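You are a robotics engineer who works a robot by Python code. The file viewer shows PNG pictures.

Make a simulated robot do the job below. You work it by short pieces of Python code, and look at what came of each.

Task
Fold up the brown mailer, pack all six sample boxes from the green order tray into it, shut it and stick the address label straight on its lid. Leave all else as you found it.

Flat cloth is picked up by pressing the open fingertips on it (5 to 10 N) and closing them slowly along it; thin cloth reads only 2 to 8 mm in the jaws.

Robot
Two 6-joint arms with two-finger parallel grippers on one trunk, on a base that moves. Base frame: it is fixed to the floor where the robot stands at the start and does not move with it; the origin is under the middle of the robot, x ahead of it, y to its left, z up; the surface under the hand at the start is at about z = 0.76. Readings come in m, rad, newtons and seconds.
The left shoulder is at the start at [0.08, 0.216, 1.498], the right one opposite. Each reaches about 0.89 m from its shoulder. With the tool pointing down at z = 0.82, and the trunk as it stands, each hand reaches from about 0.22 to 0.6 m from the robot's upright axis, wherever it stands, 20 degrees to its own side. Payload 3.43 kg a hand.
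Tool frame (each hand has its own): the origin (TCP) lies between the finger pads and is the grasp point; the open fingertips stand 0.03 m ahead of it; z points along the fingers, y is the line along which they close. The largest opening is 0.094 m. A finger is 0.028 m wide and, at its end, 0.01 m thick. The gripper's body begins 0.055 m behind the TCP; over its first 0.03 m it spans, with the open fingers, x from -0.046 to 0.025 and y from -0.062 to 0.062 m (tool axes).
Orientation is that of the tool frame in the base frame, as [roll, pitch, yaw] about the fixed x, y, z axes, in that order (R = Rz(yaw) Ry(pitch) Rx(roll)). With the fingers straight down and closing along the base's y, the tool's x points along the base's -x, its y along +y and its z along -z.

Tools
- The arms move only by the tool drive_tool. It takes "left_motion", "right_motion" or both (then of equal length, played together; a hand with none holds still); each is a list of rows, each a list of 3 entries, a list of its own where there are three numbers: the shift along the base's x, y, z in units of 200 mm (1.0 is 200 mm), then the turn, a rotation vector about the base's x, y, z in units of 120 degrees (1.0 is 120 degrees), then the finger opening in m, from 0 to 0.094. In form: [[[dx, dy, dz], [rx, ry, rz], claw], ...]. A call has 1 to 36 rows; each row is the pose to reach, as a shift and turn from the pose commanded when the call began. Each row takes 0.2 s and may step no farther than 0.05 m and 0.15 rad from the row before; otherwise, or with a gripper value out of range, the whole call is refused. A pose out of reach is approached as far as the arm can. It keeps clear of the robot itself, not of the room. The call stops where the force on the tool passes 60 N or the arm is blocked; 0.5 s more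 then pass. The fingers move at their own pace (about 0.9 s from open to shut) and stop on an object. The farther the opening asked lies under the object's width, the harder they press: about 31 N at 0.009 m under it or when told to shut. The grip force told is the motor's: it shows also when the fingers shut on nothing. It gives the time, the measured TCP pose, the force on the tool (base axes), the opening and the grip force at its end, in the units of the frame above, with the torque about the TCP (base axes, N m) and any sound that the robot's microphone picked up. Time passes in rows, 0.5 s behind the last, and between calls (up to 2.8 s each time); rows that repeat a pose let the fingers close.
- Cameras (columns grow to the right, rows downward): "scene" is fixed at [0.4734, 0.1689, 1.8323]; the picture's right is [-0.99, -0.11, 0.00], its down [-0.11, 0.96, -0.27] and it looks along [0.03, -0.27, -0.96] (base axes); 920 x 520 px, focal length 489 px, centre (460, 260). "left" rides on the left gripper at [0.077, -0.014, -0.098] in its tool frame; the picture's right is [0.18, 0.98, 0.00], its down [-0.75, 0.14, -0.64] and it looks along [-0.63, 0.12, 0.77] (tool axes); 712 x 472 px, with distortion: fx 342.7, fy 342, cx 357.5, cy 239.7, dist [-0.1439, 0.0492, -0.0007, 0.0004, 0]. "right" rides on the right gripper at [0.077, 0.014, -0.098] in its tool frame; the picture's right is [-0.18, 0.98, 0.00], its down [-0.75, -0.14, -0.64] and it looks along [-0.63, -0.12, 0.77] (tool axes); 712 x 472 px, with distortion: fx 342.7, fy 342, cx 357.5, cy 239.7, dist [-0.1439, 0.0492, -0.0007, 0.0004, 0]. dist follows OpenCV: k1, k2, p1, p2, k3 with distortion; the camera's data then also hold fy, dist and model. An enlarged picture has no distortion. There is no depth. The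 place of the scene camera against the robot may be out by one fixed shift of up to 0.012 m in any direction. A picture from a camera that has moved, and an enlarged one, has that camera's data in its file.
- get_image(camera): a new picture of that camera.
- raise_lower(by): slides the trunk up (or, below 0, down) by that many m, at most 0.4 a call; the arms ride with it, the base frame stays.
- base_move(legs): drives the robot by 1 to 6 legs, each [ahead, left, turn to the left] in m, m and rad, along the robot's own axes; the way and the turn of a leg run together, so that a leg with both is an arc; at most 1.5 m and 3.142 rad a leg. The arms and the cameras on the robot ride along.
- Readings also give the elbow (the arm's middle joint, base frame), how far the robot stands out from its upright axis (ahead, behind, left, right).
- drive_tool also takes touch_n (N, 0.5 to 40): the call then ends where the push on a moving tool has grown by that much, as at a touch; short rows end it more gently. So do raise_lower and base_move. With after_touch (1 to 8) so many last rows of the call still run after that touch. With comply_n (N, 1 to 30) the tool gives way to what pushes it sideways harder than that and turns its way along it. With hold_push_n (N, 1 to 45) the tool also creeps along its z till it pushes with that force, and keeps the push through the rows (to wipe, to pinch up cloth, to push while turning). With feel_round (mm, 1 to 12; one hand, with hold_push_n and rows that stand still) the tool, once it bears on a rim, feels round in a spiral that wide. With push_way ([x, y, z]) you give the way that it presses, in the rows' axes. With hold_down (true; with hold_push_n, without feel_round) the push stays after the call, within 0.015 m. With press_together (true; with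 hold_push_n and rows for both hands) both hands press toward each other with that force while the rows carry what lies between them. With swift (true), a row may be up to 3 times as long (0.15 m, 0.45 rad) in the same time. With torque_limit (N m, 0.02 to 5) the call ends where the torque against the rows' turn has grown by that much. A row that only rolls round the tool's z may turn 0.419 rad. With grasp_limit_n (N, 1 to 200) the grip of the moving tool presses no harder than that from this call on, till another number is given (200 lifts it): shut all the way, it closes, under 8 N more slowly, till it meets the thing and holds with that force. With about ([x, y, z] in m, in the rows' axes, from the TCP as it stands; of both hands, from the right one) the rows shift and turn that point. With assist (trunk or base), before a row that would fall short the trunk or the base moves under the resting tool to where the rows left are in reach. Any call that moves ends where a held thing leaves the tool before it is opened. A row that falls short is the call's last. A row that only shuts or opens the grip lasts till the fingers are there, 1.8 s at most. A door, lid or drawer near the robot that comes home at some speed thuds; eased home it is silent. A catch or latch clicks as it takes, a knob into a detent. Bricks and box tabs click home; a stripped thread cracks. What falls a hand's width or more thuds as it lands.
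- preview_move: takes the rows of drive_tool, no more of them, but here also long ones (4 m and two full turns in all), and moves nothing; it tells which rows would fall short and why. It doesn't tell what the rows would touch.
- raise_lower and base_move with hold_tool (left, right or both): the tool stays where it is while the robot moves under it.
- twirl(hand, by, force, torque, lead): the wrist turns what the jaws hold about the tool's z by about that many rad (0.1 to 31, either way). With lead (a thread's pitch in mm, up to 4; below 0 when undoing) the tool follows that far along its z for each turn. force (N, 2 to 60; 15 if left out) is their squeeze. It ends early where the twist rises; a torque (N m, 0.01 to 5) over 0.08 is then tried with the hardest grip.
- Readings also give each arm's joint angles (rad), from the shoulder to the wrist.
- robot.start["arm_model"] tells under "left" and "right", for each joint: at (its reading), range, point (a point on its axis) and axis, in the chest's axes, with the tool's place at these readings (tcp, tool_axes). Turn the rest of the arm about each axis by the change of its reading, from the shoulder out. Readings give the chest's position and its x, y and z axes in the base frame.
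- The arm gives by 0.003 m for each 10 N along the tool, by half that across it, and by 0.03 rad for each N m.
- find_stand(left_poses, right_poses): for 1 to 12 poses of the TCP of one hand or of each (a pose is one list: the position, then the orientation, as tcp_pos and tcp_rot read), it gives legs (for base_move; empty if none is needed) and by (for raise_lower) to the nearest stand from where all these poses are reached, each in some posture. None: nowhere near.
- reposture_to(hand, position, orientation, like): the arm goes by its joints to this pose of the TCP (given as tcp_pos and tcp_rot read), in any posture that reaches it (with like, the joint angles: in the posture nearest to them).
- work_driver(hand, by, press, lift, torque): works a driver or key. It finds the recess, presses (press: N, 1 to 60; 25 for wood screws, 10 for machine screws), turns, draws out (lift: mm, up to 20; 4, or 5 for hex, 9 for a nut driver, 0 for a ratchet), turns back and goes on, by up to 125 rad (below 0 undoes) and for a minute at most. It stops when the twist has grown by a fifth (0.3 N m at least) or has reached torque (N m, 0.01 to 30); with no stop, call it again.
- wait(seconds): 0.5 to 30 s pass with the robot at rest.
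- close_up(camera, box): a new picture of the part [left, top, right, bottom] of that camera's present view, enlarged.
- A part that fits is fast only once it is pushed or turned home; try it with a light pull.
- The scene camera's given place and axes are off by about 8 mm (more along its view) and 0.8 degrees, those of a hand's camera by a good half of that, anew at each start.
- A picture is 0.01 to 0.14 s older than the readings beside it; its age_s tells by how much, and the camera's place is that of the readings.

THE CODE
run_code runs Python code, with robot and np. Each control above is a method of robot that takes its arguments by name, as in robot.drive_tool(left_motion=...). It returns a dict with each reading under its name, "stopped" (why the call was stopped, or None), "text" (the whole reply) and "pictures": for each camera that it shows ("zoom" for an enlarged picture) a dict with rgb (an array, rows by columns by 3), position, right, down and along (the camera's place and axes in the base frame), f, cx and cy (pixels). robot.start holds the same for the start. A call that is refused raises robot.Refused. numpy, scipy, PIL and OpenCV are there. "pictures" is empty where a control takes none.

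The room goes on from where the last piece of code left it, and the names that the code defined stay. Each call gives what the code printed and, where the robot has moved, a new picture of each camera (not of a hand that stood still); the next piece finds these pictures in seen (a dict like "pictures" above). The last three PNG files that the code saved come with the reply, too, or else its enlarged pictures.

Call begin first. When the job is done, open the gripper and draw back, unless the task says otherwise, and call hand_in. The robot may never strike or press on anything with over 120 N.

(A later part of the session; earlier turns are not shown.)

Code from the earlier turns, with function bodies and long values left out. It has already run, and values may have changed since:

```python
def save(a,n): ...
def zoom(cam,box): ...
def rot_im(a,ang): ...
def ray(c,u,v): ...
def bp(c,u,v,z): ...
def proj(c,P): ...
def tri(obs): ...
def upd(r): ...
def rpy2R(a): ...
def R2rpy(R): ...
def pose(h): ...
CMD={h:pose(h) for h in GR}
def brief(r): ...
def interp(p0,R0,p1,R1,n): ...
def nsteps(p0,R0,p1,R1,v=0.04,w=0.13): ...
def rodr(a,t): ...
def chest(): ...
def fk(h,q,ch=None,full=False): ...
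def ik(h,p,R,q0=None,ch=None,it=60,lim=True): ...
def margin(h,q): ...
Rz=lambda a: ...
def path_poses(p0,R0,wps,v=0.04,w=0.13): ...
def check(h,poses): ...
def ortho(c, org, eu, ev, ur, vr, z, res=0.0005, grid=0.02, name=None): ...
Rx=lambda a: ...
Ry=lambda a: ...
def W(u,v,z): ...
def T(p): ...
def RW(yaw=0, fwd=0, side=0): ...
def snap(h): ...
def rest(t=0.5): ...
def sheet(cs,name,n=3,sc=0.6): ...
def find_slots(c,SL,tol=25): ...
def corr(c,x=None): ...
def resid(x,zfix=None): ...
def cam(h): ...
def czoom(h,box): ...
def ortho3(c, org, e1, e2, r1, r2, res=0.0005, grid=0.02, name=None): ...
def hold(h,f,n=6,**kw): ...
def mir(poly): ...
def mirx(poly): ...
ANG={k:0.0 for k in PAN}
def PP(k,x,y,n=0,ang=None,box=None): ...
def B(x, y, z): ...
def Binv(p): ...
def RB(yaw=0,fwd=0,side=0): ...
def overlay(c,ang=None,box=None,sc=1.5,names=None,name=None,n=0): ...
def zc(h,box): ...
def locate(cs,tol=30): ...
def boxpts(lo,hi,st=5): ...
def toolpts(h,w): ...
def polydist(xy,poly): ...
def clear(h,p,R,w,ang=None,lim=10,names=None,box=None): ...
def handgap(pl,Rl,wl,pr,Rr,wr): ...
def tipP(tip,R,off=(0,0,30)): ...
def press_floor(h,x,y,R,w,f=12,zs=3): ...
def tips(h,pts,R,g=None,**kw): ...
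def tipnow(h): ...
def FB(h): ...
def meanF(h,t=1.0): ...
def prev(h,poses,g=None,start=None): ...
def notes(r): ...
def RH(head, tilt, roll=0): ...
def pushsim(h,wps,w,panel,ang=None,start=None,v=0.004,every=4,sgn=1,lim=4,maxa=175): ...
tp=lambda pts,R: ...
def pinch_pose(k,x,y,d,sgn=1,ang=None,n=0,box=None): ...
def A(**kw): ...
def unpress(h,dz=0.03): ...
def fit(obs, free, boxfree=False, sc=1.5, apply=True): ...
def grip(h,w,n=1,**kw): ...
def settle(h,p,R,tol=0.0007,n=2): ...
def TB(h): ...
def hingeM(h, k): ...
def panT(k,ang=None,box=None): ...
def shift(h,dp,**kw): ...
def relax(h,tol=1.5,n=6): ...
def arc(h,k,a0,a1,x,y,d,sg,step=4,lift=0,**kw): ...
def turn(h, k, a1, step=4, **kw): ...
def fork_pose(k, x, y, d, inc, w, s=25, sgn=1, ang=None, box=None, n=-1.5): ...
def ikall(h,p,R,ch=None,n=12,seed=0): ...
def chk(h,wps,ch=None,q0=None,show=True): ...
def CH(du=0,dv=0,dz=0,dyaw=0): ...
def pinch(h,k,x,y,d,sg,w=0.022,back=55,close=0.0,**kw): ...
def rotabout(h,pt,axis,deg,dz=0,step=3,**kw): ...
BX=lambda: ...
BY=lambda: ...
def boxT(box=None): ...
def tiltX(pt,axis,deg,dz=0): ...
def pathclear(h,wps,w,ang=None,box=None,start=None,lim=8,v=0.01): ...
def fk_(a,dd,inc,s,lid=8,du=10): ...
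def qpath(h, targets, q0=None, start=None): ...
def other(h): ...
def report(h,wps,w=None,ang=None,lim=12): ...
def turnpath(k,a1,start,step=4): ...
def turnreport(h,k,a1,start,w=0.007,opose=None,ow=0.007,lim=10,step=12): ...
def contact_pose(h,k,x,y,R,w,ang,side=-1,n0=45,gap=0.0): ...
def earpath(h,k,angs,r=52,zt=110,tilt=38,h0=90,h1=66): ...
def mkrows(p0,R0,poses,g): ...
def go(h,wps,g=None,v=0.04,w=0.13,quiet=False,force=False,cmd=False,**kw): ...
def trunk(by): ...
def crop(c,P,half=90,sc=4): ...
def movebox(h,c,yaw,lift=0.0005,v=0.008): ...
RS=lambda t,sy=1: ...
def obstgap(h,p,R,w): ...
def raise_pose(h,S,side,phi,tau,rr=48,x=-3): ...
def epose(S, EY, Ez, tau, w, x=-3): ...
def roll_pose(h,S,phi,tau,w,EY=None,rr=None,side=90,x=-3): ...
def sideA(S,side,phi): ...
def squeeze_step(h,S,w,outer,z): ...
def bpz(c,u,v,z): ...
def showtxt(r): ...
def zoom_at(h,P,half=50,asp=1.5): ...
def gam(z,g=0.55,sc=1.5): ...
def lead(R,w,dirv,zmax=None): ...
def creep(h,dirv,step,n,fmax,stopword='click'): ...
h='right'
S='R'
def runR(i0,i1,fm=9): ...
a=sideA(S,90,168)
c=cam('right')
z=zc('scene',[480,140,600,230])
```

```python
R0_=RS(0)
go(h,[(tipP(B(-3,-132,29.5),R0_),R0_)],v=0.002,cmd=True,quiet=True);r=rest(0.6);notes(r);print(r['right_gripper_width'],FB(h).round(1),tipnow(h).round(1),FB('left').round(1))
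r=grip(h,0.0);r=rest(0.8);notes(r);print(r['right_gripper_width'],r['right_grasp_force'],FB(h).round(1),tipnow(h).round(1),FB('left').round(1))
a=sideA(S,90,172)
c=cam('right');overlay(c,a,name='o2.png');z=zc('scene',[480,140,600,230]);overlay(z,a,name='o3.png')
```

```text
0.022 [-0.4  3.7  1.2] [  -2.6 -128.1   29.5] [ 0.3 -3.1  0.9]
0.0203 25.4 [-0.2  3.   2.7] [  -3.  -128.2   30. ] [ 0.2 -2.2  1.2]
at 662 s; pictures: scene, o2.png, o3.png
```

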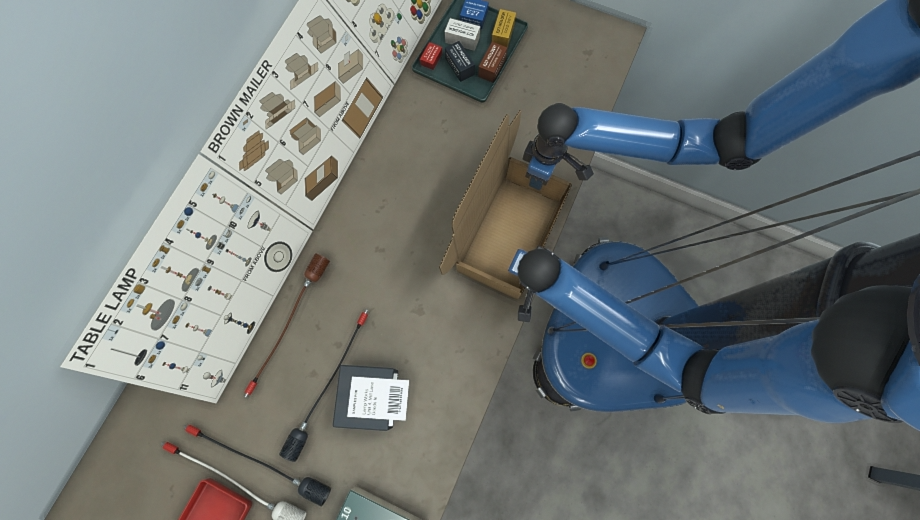

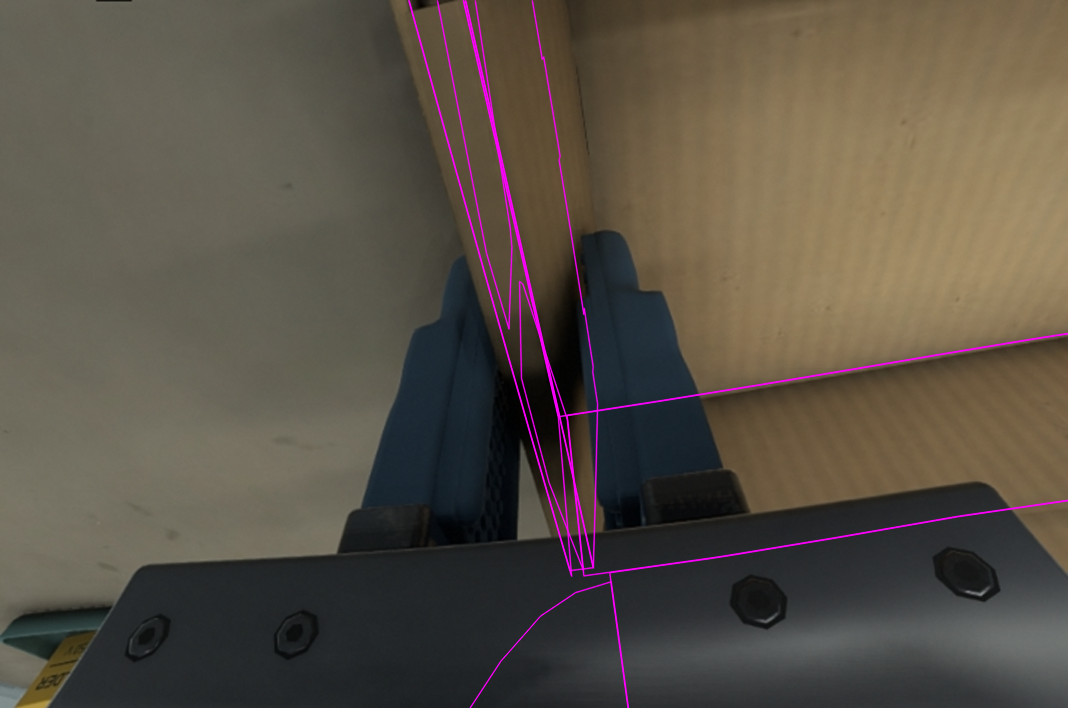

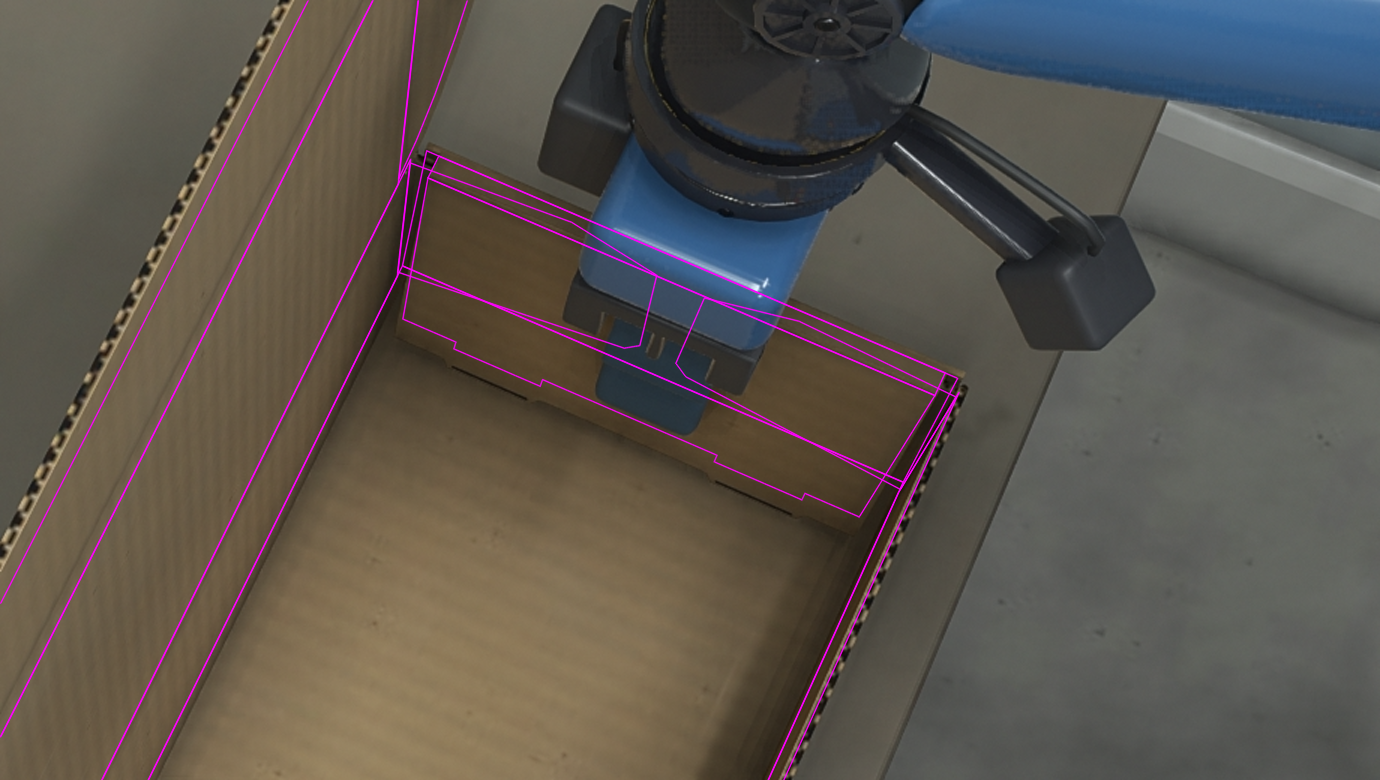

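```python
grip(h,0.028);rest(0.5);print(FB(h).round(1),tipnow(h).round(1))
go(h,[(tipP(B(-3,-128.5,29.5),R0_),R0_),(tipP(B(-3,-128.5,15),R0_),R0_)],v=0.003,cmd=True,quiet=True);r=rest(0.6);notes(r);print(r['right_gripper_width'],FB(h).round(1),tipnow(h).round(1),FB('left').round(1))
for ww,yy in [(0.022,131),(0.016,133),(0.0,134)]:
    go(h,[(tipP(B(-3,-yy,15),R0_),R0_)],g=ww,v=0.002,cmd=True,quiet=True);r=rest(0.8);notes(r);print(r['right_gripper_width'],r['right_grasp_force'],FB(h).round(1),tipnow(h).round(1),FB('left').round(1))
a=sideA(S,90,172)
c=cam('right');overlay(c,a,name='o2.png');z=zc('scene',[480,140,600,230]);overlay(z,a,name='o3.png')
```

```text
[-0.1  0.9  0.4] [  -3.2 -130.2   29.6]
0.0287 [-0.4  0.3  3.1] [  -2.8 -126.9   17.2] [ 0.2 -0.5  0.2]
0.0251 9.6 [0.5 2.2 3.6] [  -2.2 -127.7   16.4] [-0.4 -1.9  0.6]
0.0209 17.3 [-0.5  4.7  4.8] [  -2.5 -129.3   17.2] [ 0.4 -2.9  0.2]
0.015 30.9 [0.6 0.2 2.9] [  -2.9 -132.7   17. ] [-0.7 -1.   0.3]
at 670 s; pictures: scene, right, o2.png, o3.png
```

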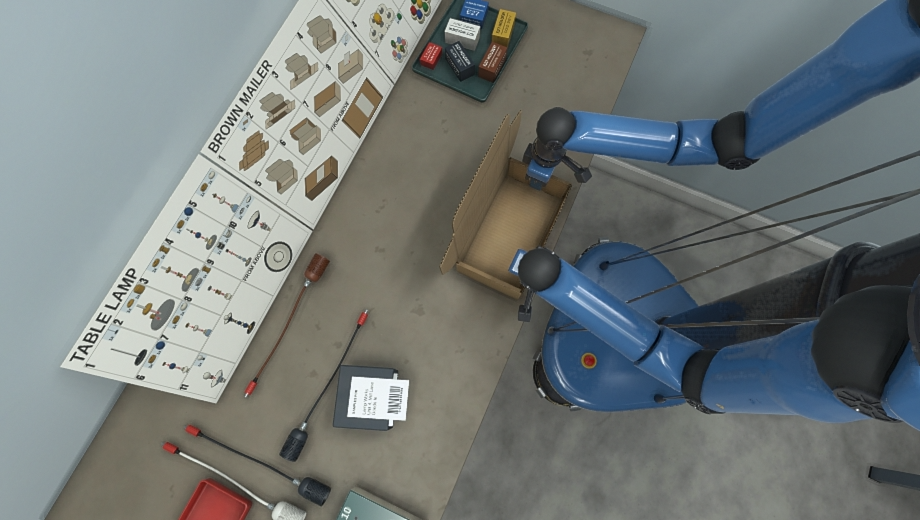

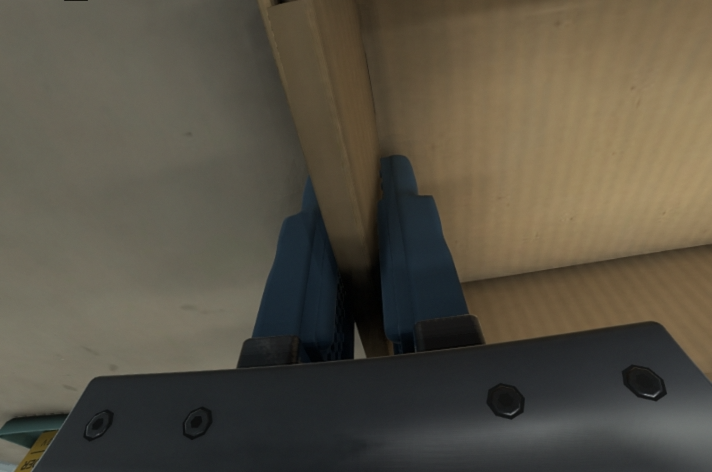

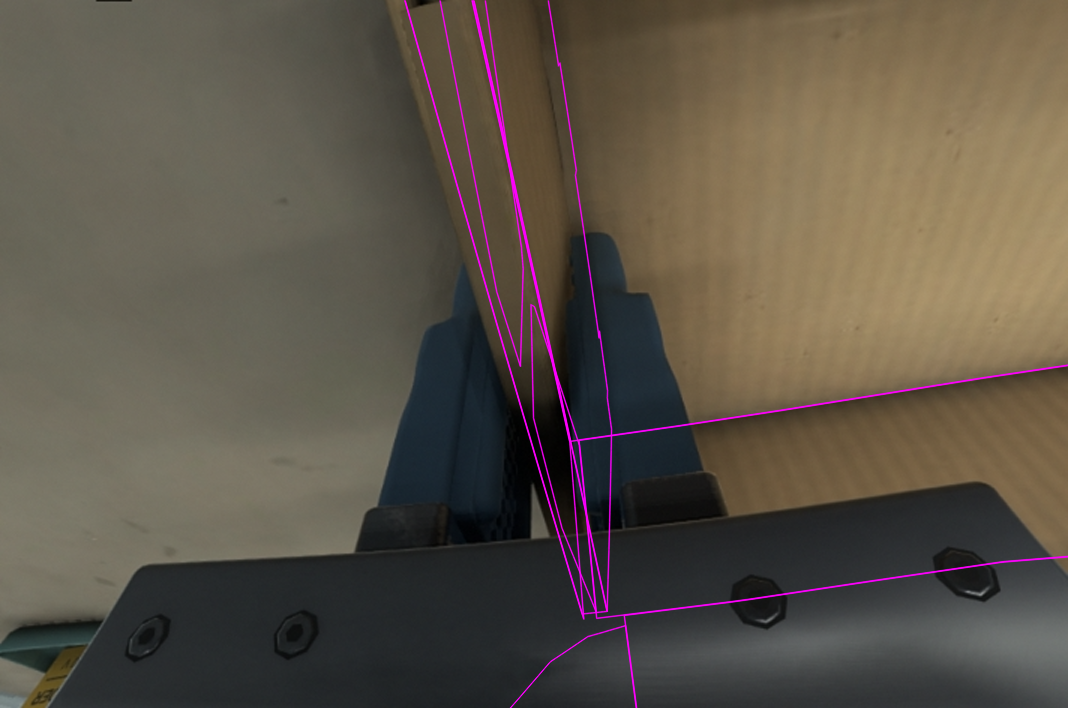

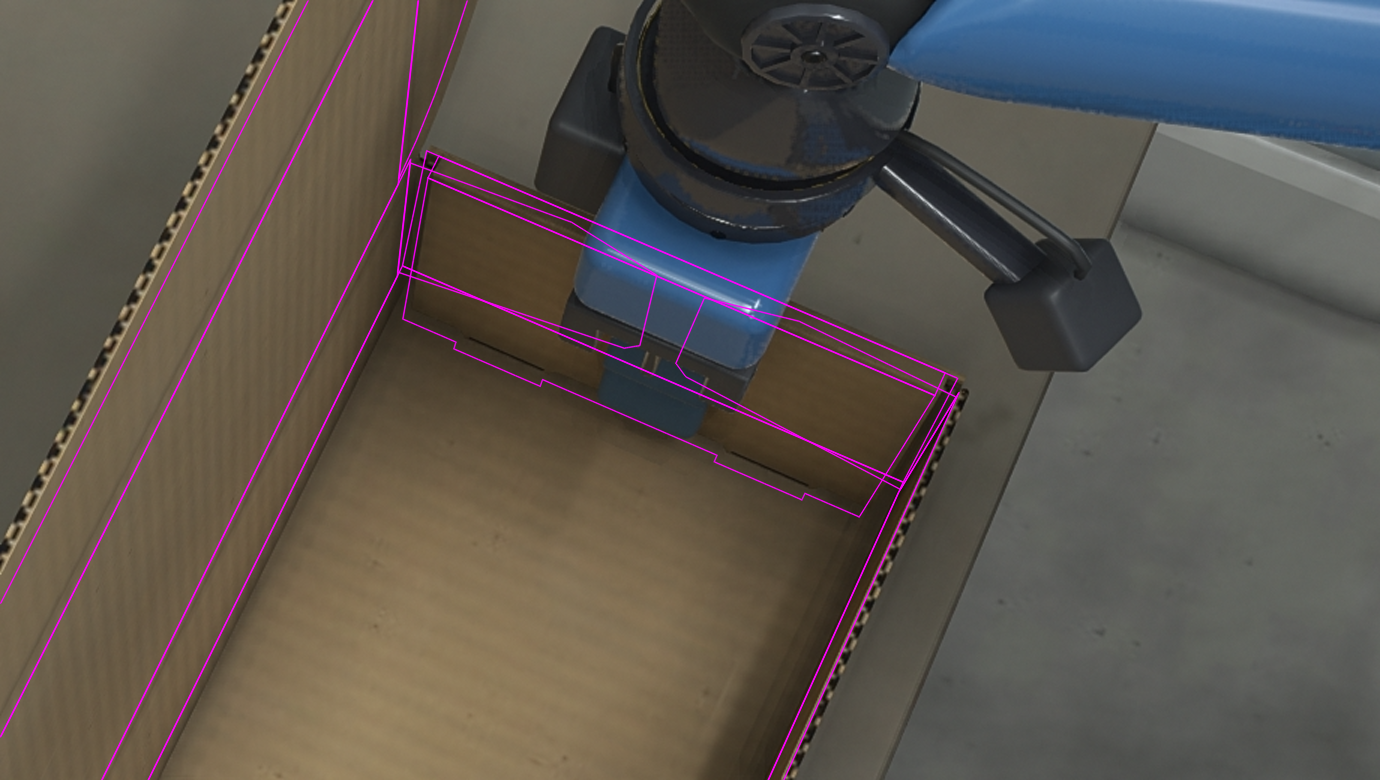

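```python
grip(h,0.026);rest(0.5);print(FB(h).round(1),tipnow(h).round(1))
go(h,[(tipP(B(-3,-132,17),R0_),R0_),(tipP(B(-3,-133,85),R0_),R0_)],v=0.012,cmd=True,quiet=True);r=rest(0.5);notes(r)
ANG.update(sideR=90,stripR=90,inR=86,eBR=88,eFR=88)
c=cam('right');overlay(c,name='o1.png');z=zc('scene',[480,140,600,230]);save(z['rgb'],'o3.png')
R32=RS(32,-1)
wa=[(tipP(B(-3,-175,85),RS(15,-1)),RS(15,-1)),(tipP(B(-3,-175,40),R32),R32),(tipP(B(-3,-160,17),R32),R32)]
report(h,wa,0.0)
```

```text
[-0.1  0.2 -0. ] [  -2.9 -134.6   15.5]
right clear {'f+/sideR': 11.5, 'f-/table': 11.7} handgap 206 zmin 12 every row is in reach
at 674 s; pictures: scene, right, o1.png, o3.png
```

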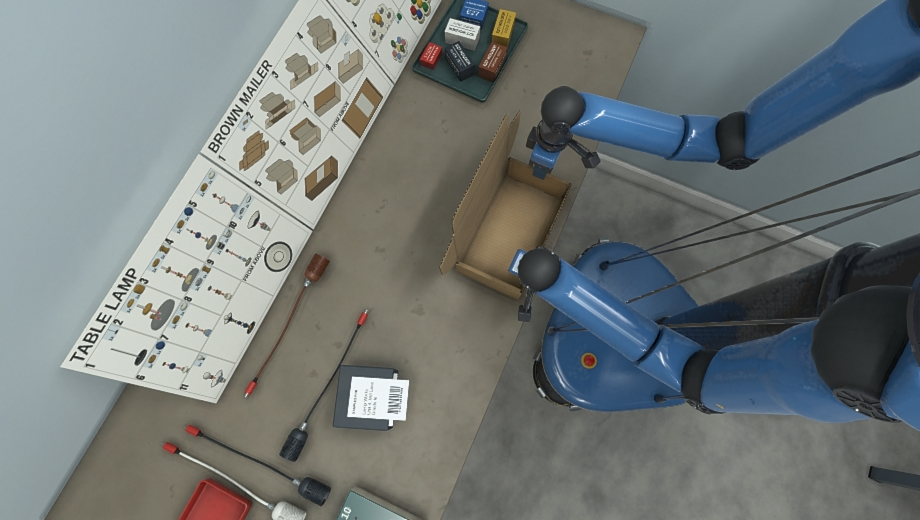

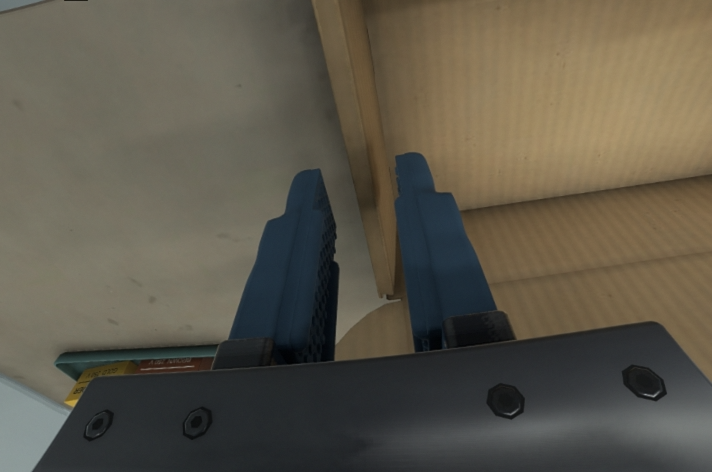

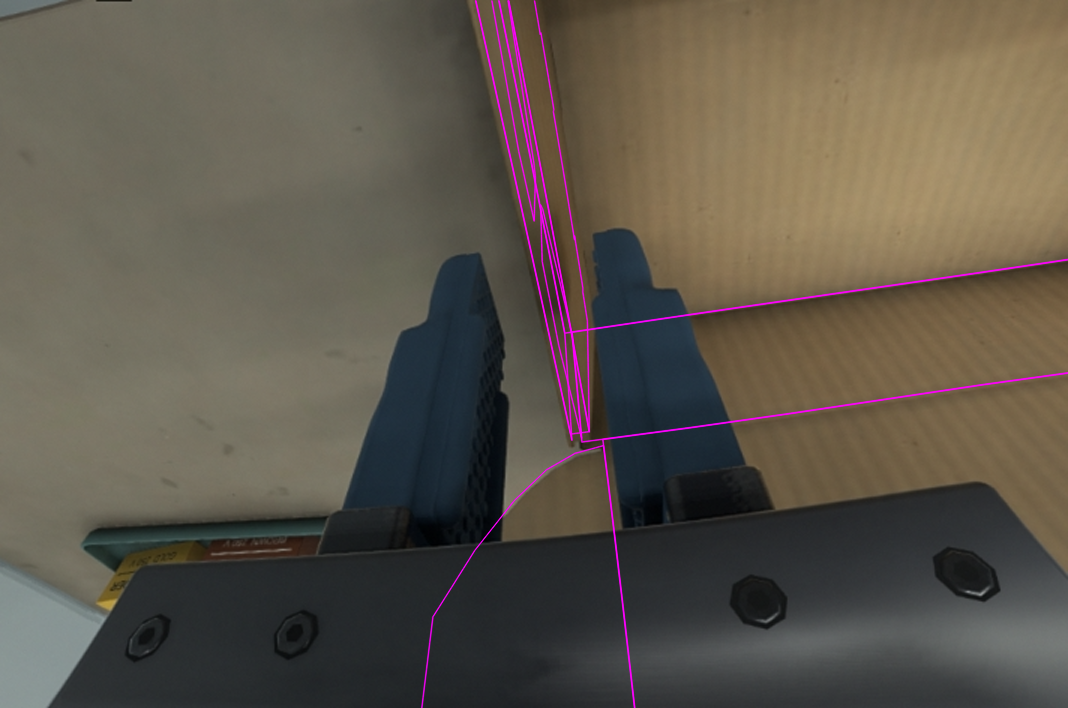

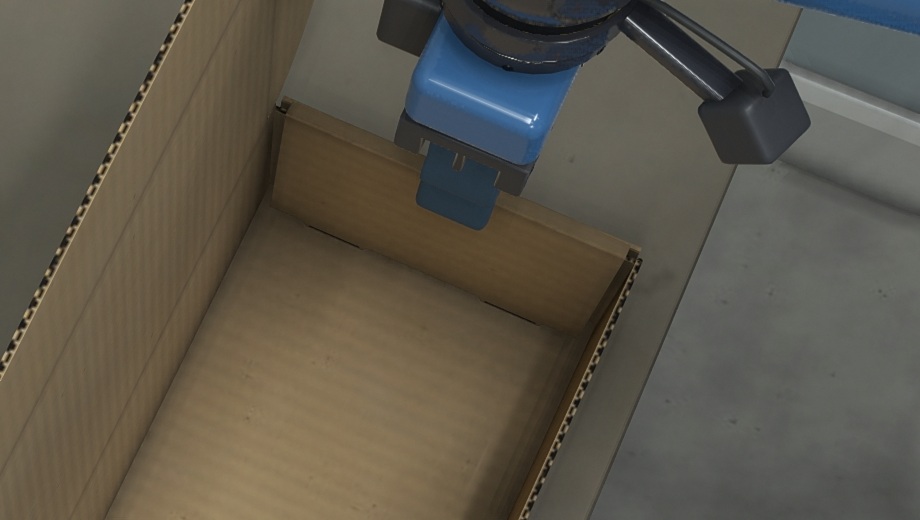

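```python
go(h,wa,g=0.0,quiet=True,v=0.03)
go(h,[(tipP(B(-3,-150.5,17),R32),R32)],v=0.004,quiet=True,cmd=True);rest(0.5);print(FB(h).round(1),tipnow(h).round(1))
grip('left',0.022);rest(0.5)
p,R=pose('left')
go('left',[(p-R[:,2]*0.055,R)],v=0.02,quiet=True)
RL=RB(0,0,-35)
tg=[(tipP(B(-20,30,100),RB(0,0,-25)),RB(0,0,-25)),(tipP(B(-3,-70,60),RL),RL)]
wl=qpath('left',tg)+[(tipP(B(-3,-104,13),RL),RL)]
report('left',wl,0.0);chk('left',tg+wl[-1:]);
```

```text
[-0.2 -0.3 -0. ] [  -3.5 -150.2   17.3]
left clear {'f+/table': 7.3, 'f+/floor': 4.3, 'f-/floor': 10.0} handgap 30 zmin 7 every row is in reach
    0.0 0.26 [-0.17 -0.    0.    1.77  0.43 -1.69  0.22]
    0.0 0.42 [-0.33  0.09  0.    1.48  0.59 -1.39  0.26]
    0.0 0.71 [-0.41  0.15  0.    1.25  0.6  -1.21  0.23]
at 680 s; pictures: scene, right, left
```

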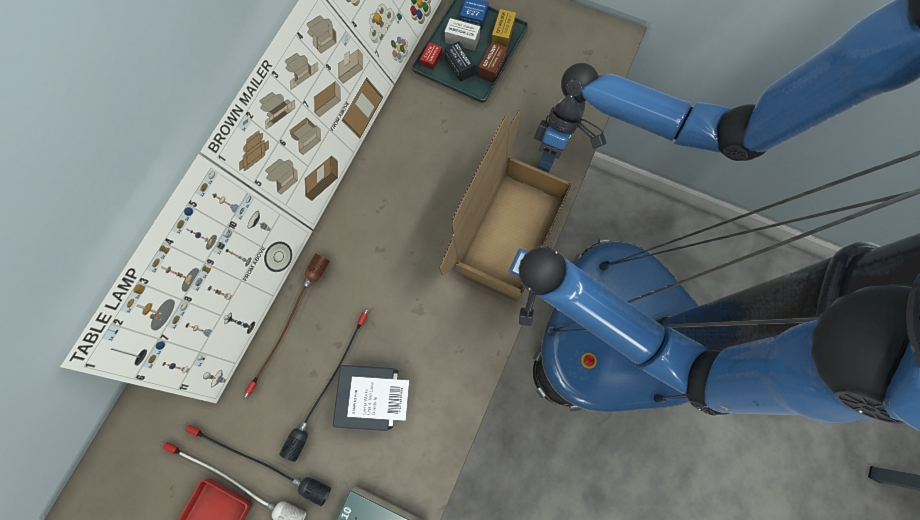

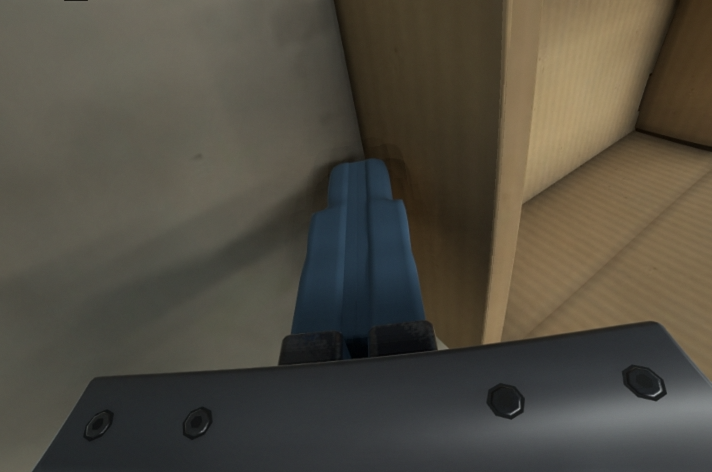

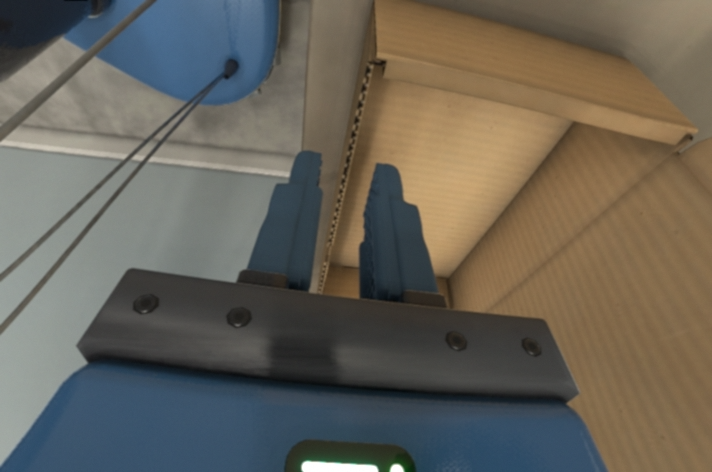

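```python
go('left',wl[:-1],g=0.0,quiet=True);go('left',wl[-1:],v=0.015,quiet=True);settle('left',*wl[-1])
go('left',[(tipP(B(-3,-110,12.5),RL),RL)],v=0.003,quiet=True,cmd=True);rest(0.5);print(tipnow('left').round(1),FB('left').round(1))
c=cam('left');overlay(c,name='o1.png')
creep('left',-BY(),0.002,10,13)
c=cam('left');save(c['rgb'],'o2.png')
```

```text
[  -3.6 -109.6   11.7] [-0.1  0.3 -0.2]
0 [  -2.9 -111.6   11.6] [-0.1  0.1 -0.1] | other [  -3.6 -150.2   17.3] [-0.1 -0.2  0.1]
1 [  -1.7 -113.8   11. ] [-0.3 -0.2  0.1] | other [  -3.6 -150.2   17.3] [ 0.4 -0.1 -0.1]
2 [  -2.5 -117.7   13.5] [-0.  -0.1 -0. ] | other [  -3.6 -150.2   17.3] [ 0.2 -0.4 -0.3]
3 [  -3.3 -116.1   11.5] [0.2 0.3 0.2] | other [  -3.5 -150.1   17.3] [-0.2  0.1 -0.1]
4 [  -2.9 -119.8   11. ] [-0.1 -0.1 -0.3] | other [  -3.6 -150.2   17.3] [-0.1  0.2 -0.2]
5 [  -2.9 -120.    12. ] [-0.6  3.   1.3] | other [  -2.2 -150.7   16.9] [ 0.1 -3.  -0.4]
6 [  -4.  -121.8   12.6] [0.  6.8 1.4] | other [  -3.  -151.4   18.8] [-0.3 -6.1  0.1]
7 [  -2.3 -122.7   13.2] [-0.4  8.3  1.9] | other [  -2.7 -151.6   18.8] [-0.4 -6.9 -0.2]
8 [  -3.5 -123.8   11.9] [0.4 9.9 1.5] | other [  -0.9 -151.6   16.7] [-0.3 -9.2  0. ]
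9 [  -3.3 -125.    11.6] [-0.1 11.2  2.7] | other [  -2.4 -151.4   17.4] [  0.1 -10.6  -0.1]
at 700 s; pictures: scene, left, o1.png, o2.png
```

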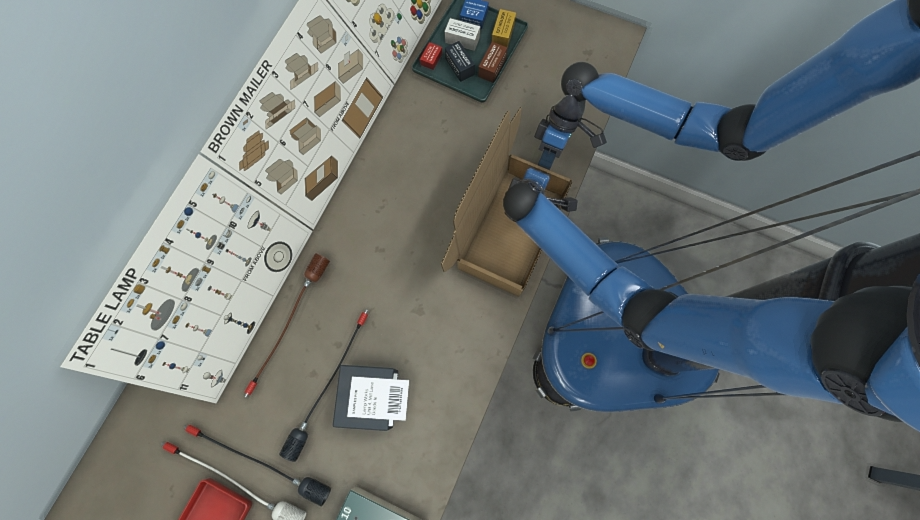

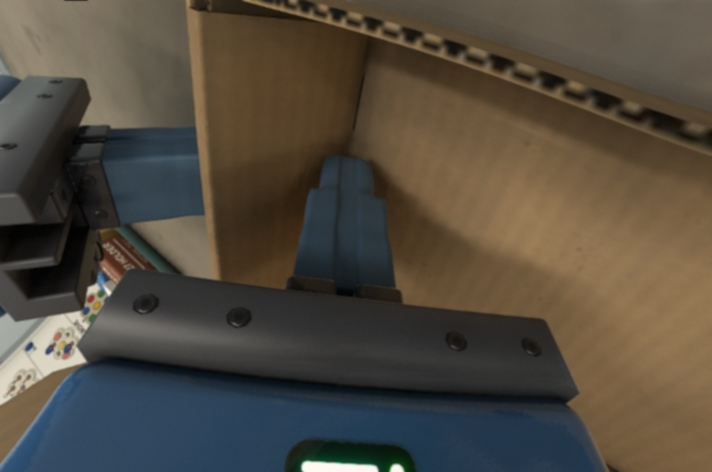

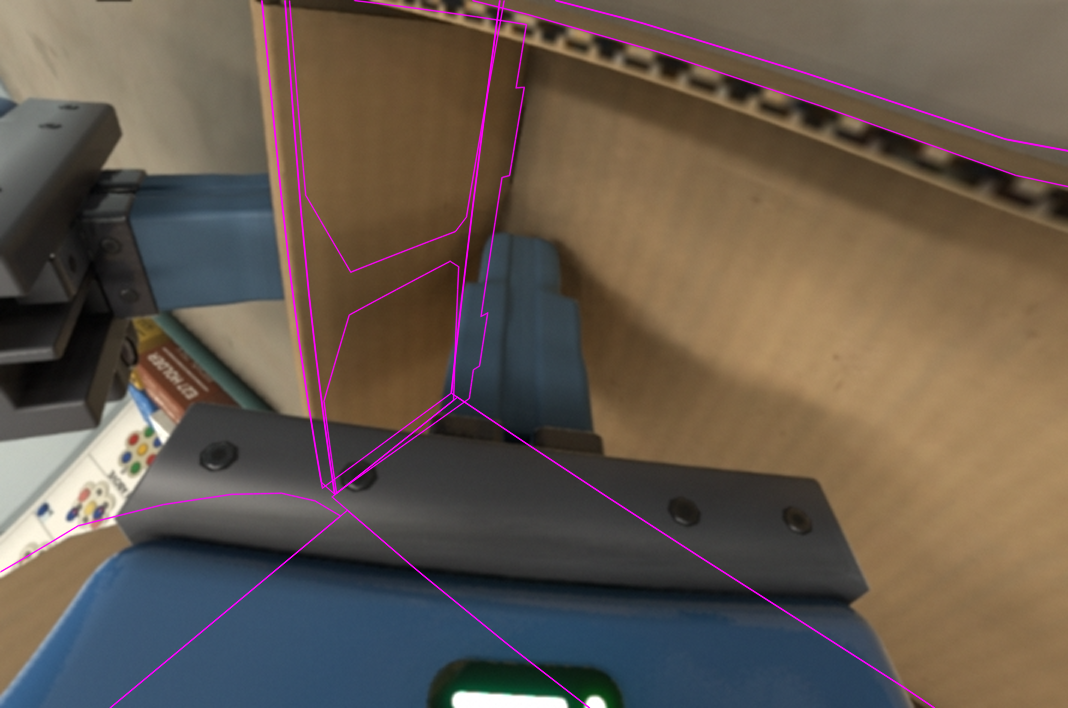

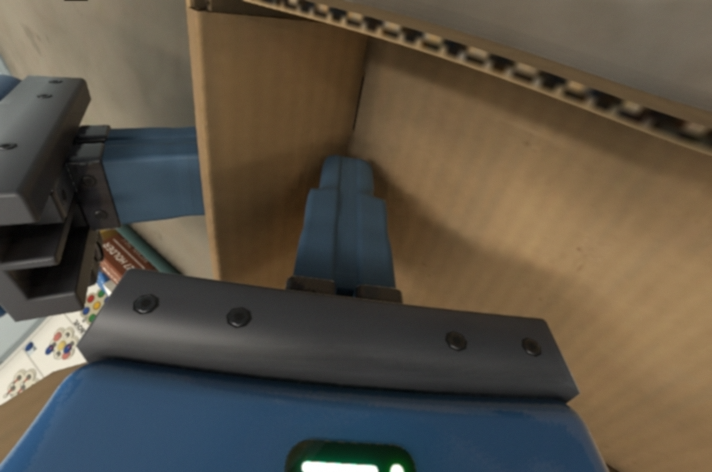

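```python
creep('left',-BY(),0.0015,4,15)
z=zoom('left',[280,10,460,170]);save(z['rgb'],'o1.png')
z=zoom('scene',[490,150,590,220]);save(z['rgb'],'o2.png')
```

```text
0 [  -3.1 -127.3   12.8] [-1.4 11.7  3.1] | other [  -2.  -151.6   17.4] [  1.2 -10.9  -0.8]
1 [  -0.6 -129.1   13.1] [-1.9 10.6  2.8] | other [  -1.9 -151.6   17.3] [  0.8 -10.5  -0.6]
2 [  -2.5 -129.4   12.2] [ 0.4 10.7  1.6] | other [  -2.1 -151.1   17.4] [ -0.1 -10.9  -0.3]
3 [  -3.7 -131.7   10.9] [ 2.1 11.9 -0.5] | other [  -2.6 -151.8   17.4] [ -1.9 -12.    0.6]
at 705 s; pictures: scene, left, o1.png, o2.png
```

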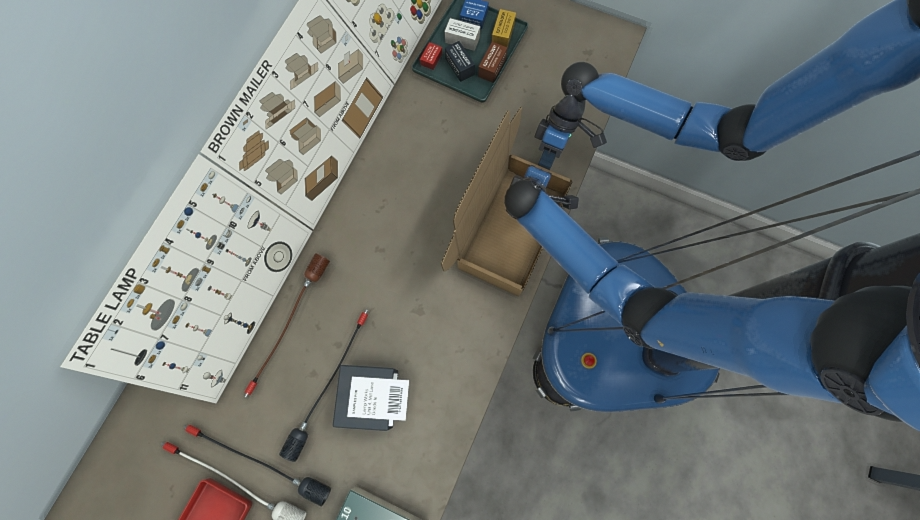

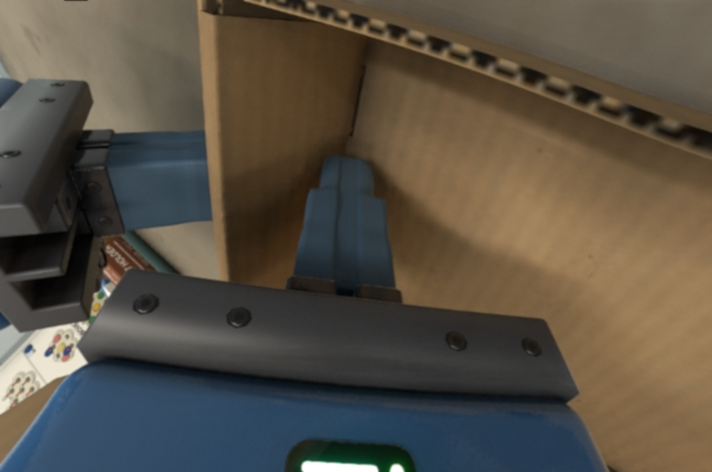

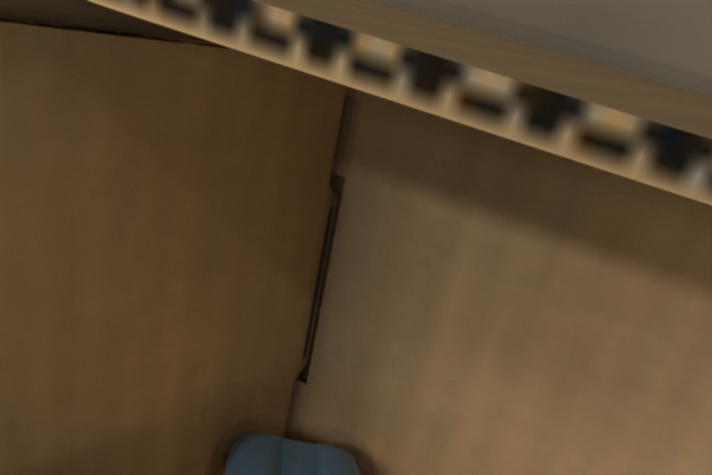

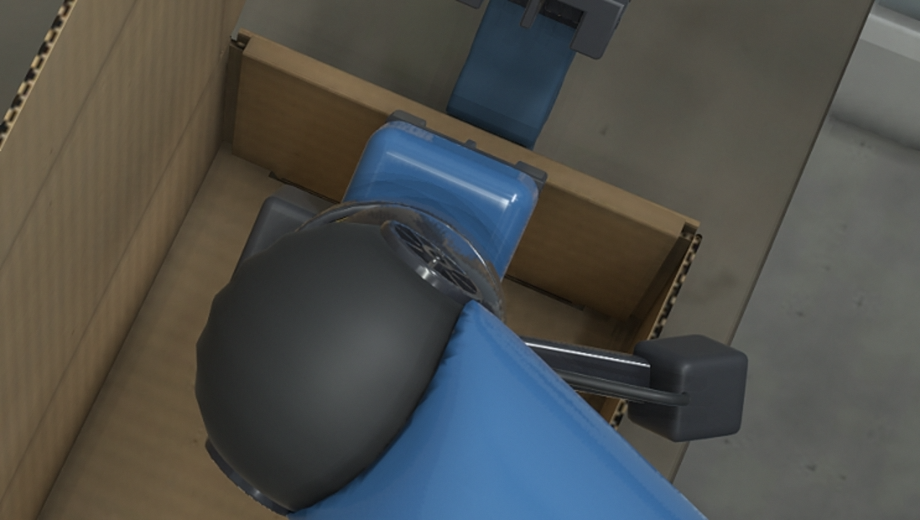

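```python
creep('left',-BY(),0.001,2,13.5)
p,R=CMD['left']
go('left',[(p+BY()*0.012,R)],v=0.003,cmd=True,quiet=True);r=rest(0.5);notes(r)
z=zoom('left',[260,10,440,170]);save(z['rgb'],'o1.png')
# left up over the roll
R8=RB(0,0,-8)
wl=[(tipP(B(-3,-100,40),RL),RL),(tipP(B(-3,-100,95),RB(0,0,-20)),RB(0,0,-20)),(tipP(B(0,-128,88),R8),R8)]
wr=[(tipP(B(-3,-175,25),R32),R32),(tipP(B(-3,-240,90),R32),R32)]
go('right',wr,v=0.03,quiet=True)
report('left',wl,0.0)
```

```text
0 [  -3.5 -131.9   10.8] [ 1.6 12.4  0. ] | other [  -2.5 -151.9   17.4] [ -1.3 -11.9   0.1]
1 [  -2.3 -131.4   12.1] [ 2.4 14.  -0.6] | other [  -2.4 -153.9   16.6] [ -2.  -13.6   0.6]
  >> ['heard: click, click']
left clear {'f+/inR': 9.6, 'f-/eBR': 10.5, 'f-/eFR': 10.3, 'f-/sideR': 11.8, 'f-/inR': 1.8} handgap 76 zmin 34 every row is in reach
at 710 s; pictures: scene, right, left, o1.png
```

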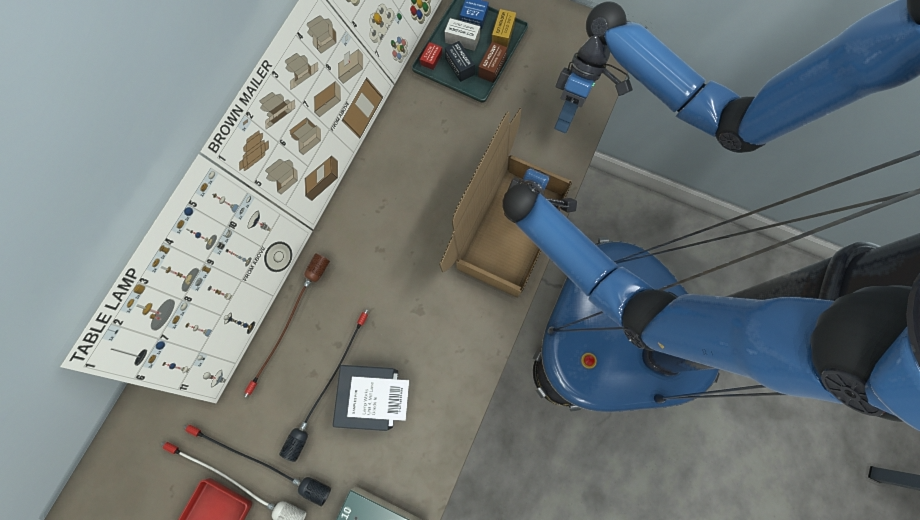

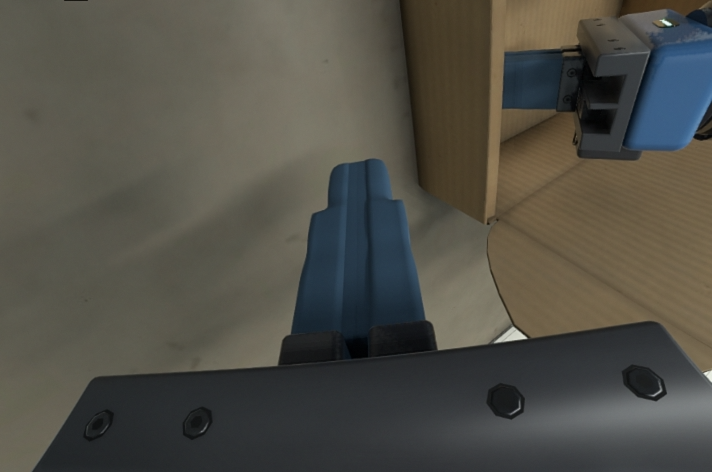

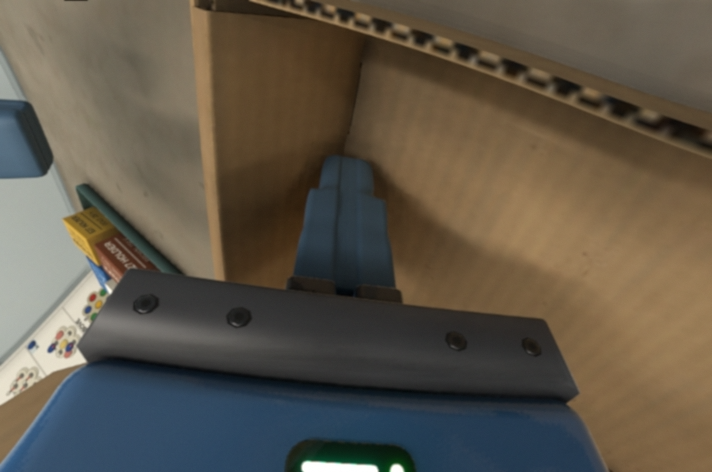

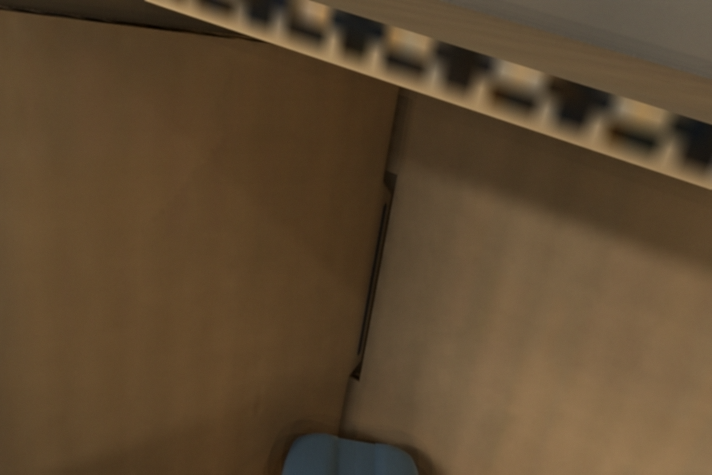

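```python
ANG['inR']=90
wl[-1]=(tipP(B(0,-130,88),R8),R8)
go('left',wl,v=0.03,quiet=True)
r=go('left',[(tipP(B(0,-130,62),R8),R8)],v=0.002,touch_n=3,quiet=True);print(r['stopped'],tipnow('left').round(1))
r=hold('left',12,n=8);notes(r);print(FB('left').round(1),tipnow('left').round(1))
unpress('left',0.03)
Rq=RB(0,0,-12)
go('left',[(tipP(B(-25,-60,120),Rq),Rq),(tipP(B(-40,180,130),Rq),Rq)],quiet=True)
z=zc('scene',[430,100,630,310]);overlay(z,name='o2.png');save(z['rgb'],'o3.png')
c=cam('left');overlay(c,name='o1.png')
```

```text
>> ["stopped in row 11 (left hand): the force on the tool changed by as much as was asked; the commanded pose now lies on the row's line, as far along as the tool got"]
stopped in row 11 (left hand): the force on the tool changed by as much as was asked; the commanded pose now lies on the row's line, as far along as the tool got [  -0.6 -131.6   71.6]
[-1.2  1.8 10. ] [  -1.5 -131.7   69. ]
at 720 s; pictures: scene, left, o2.png, o3.png, o1.png
```

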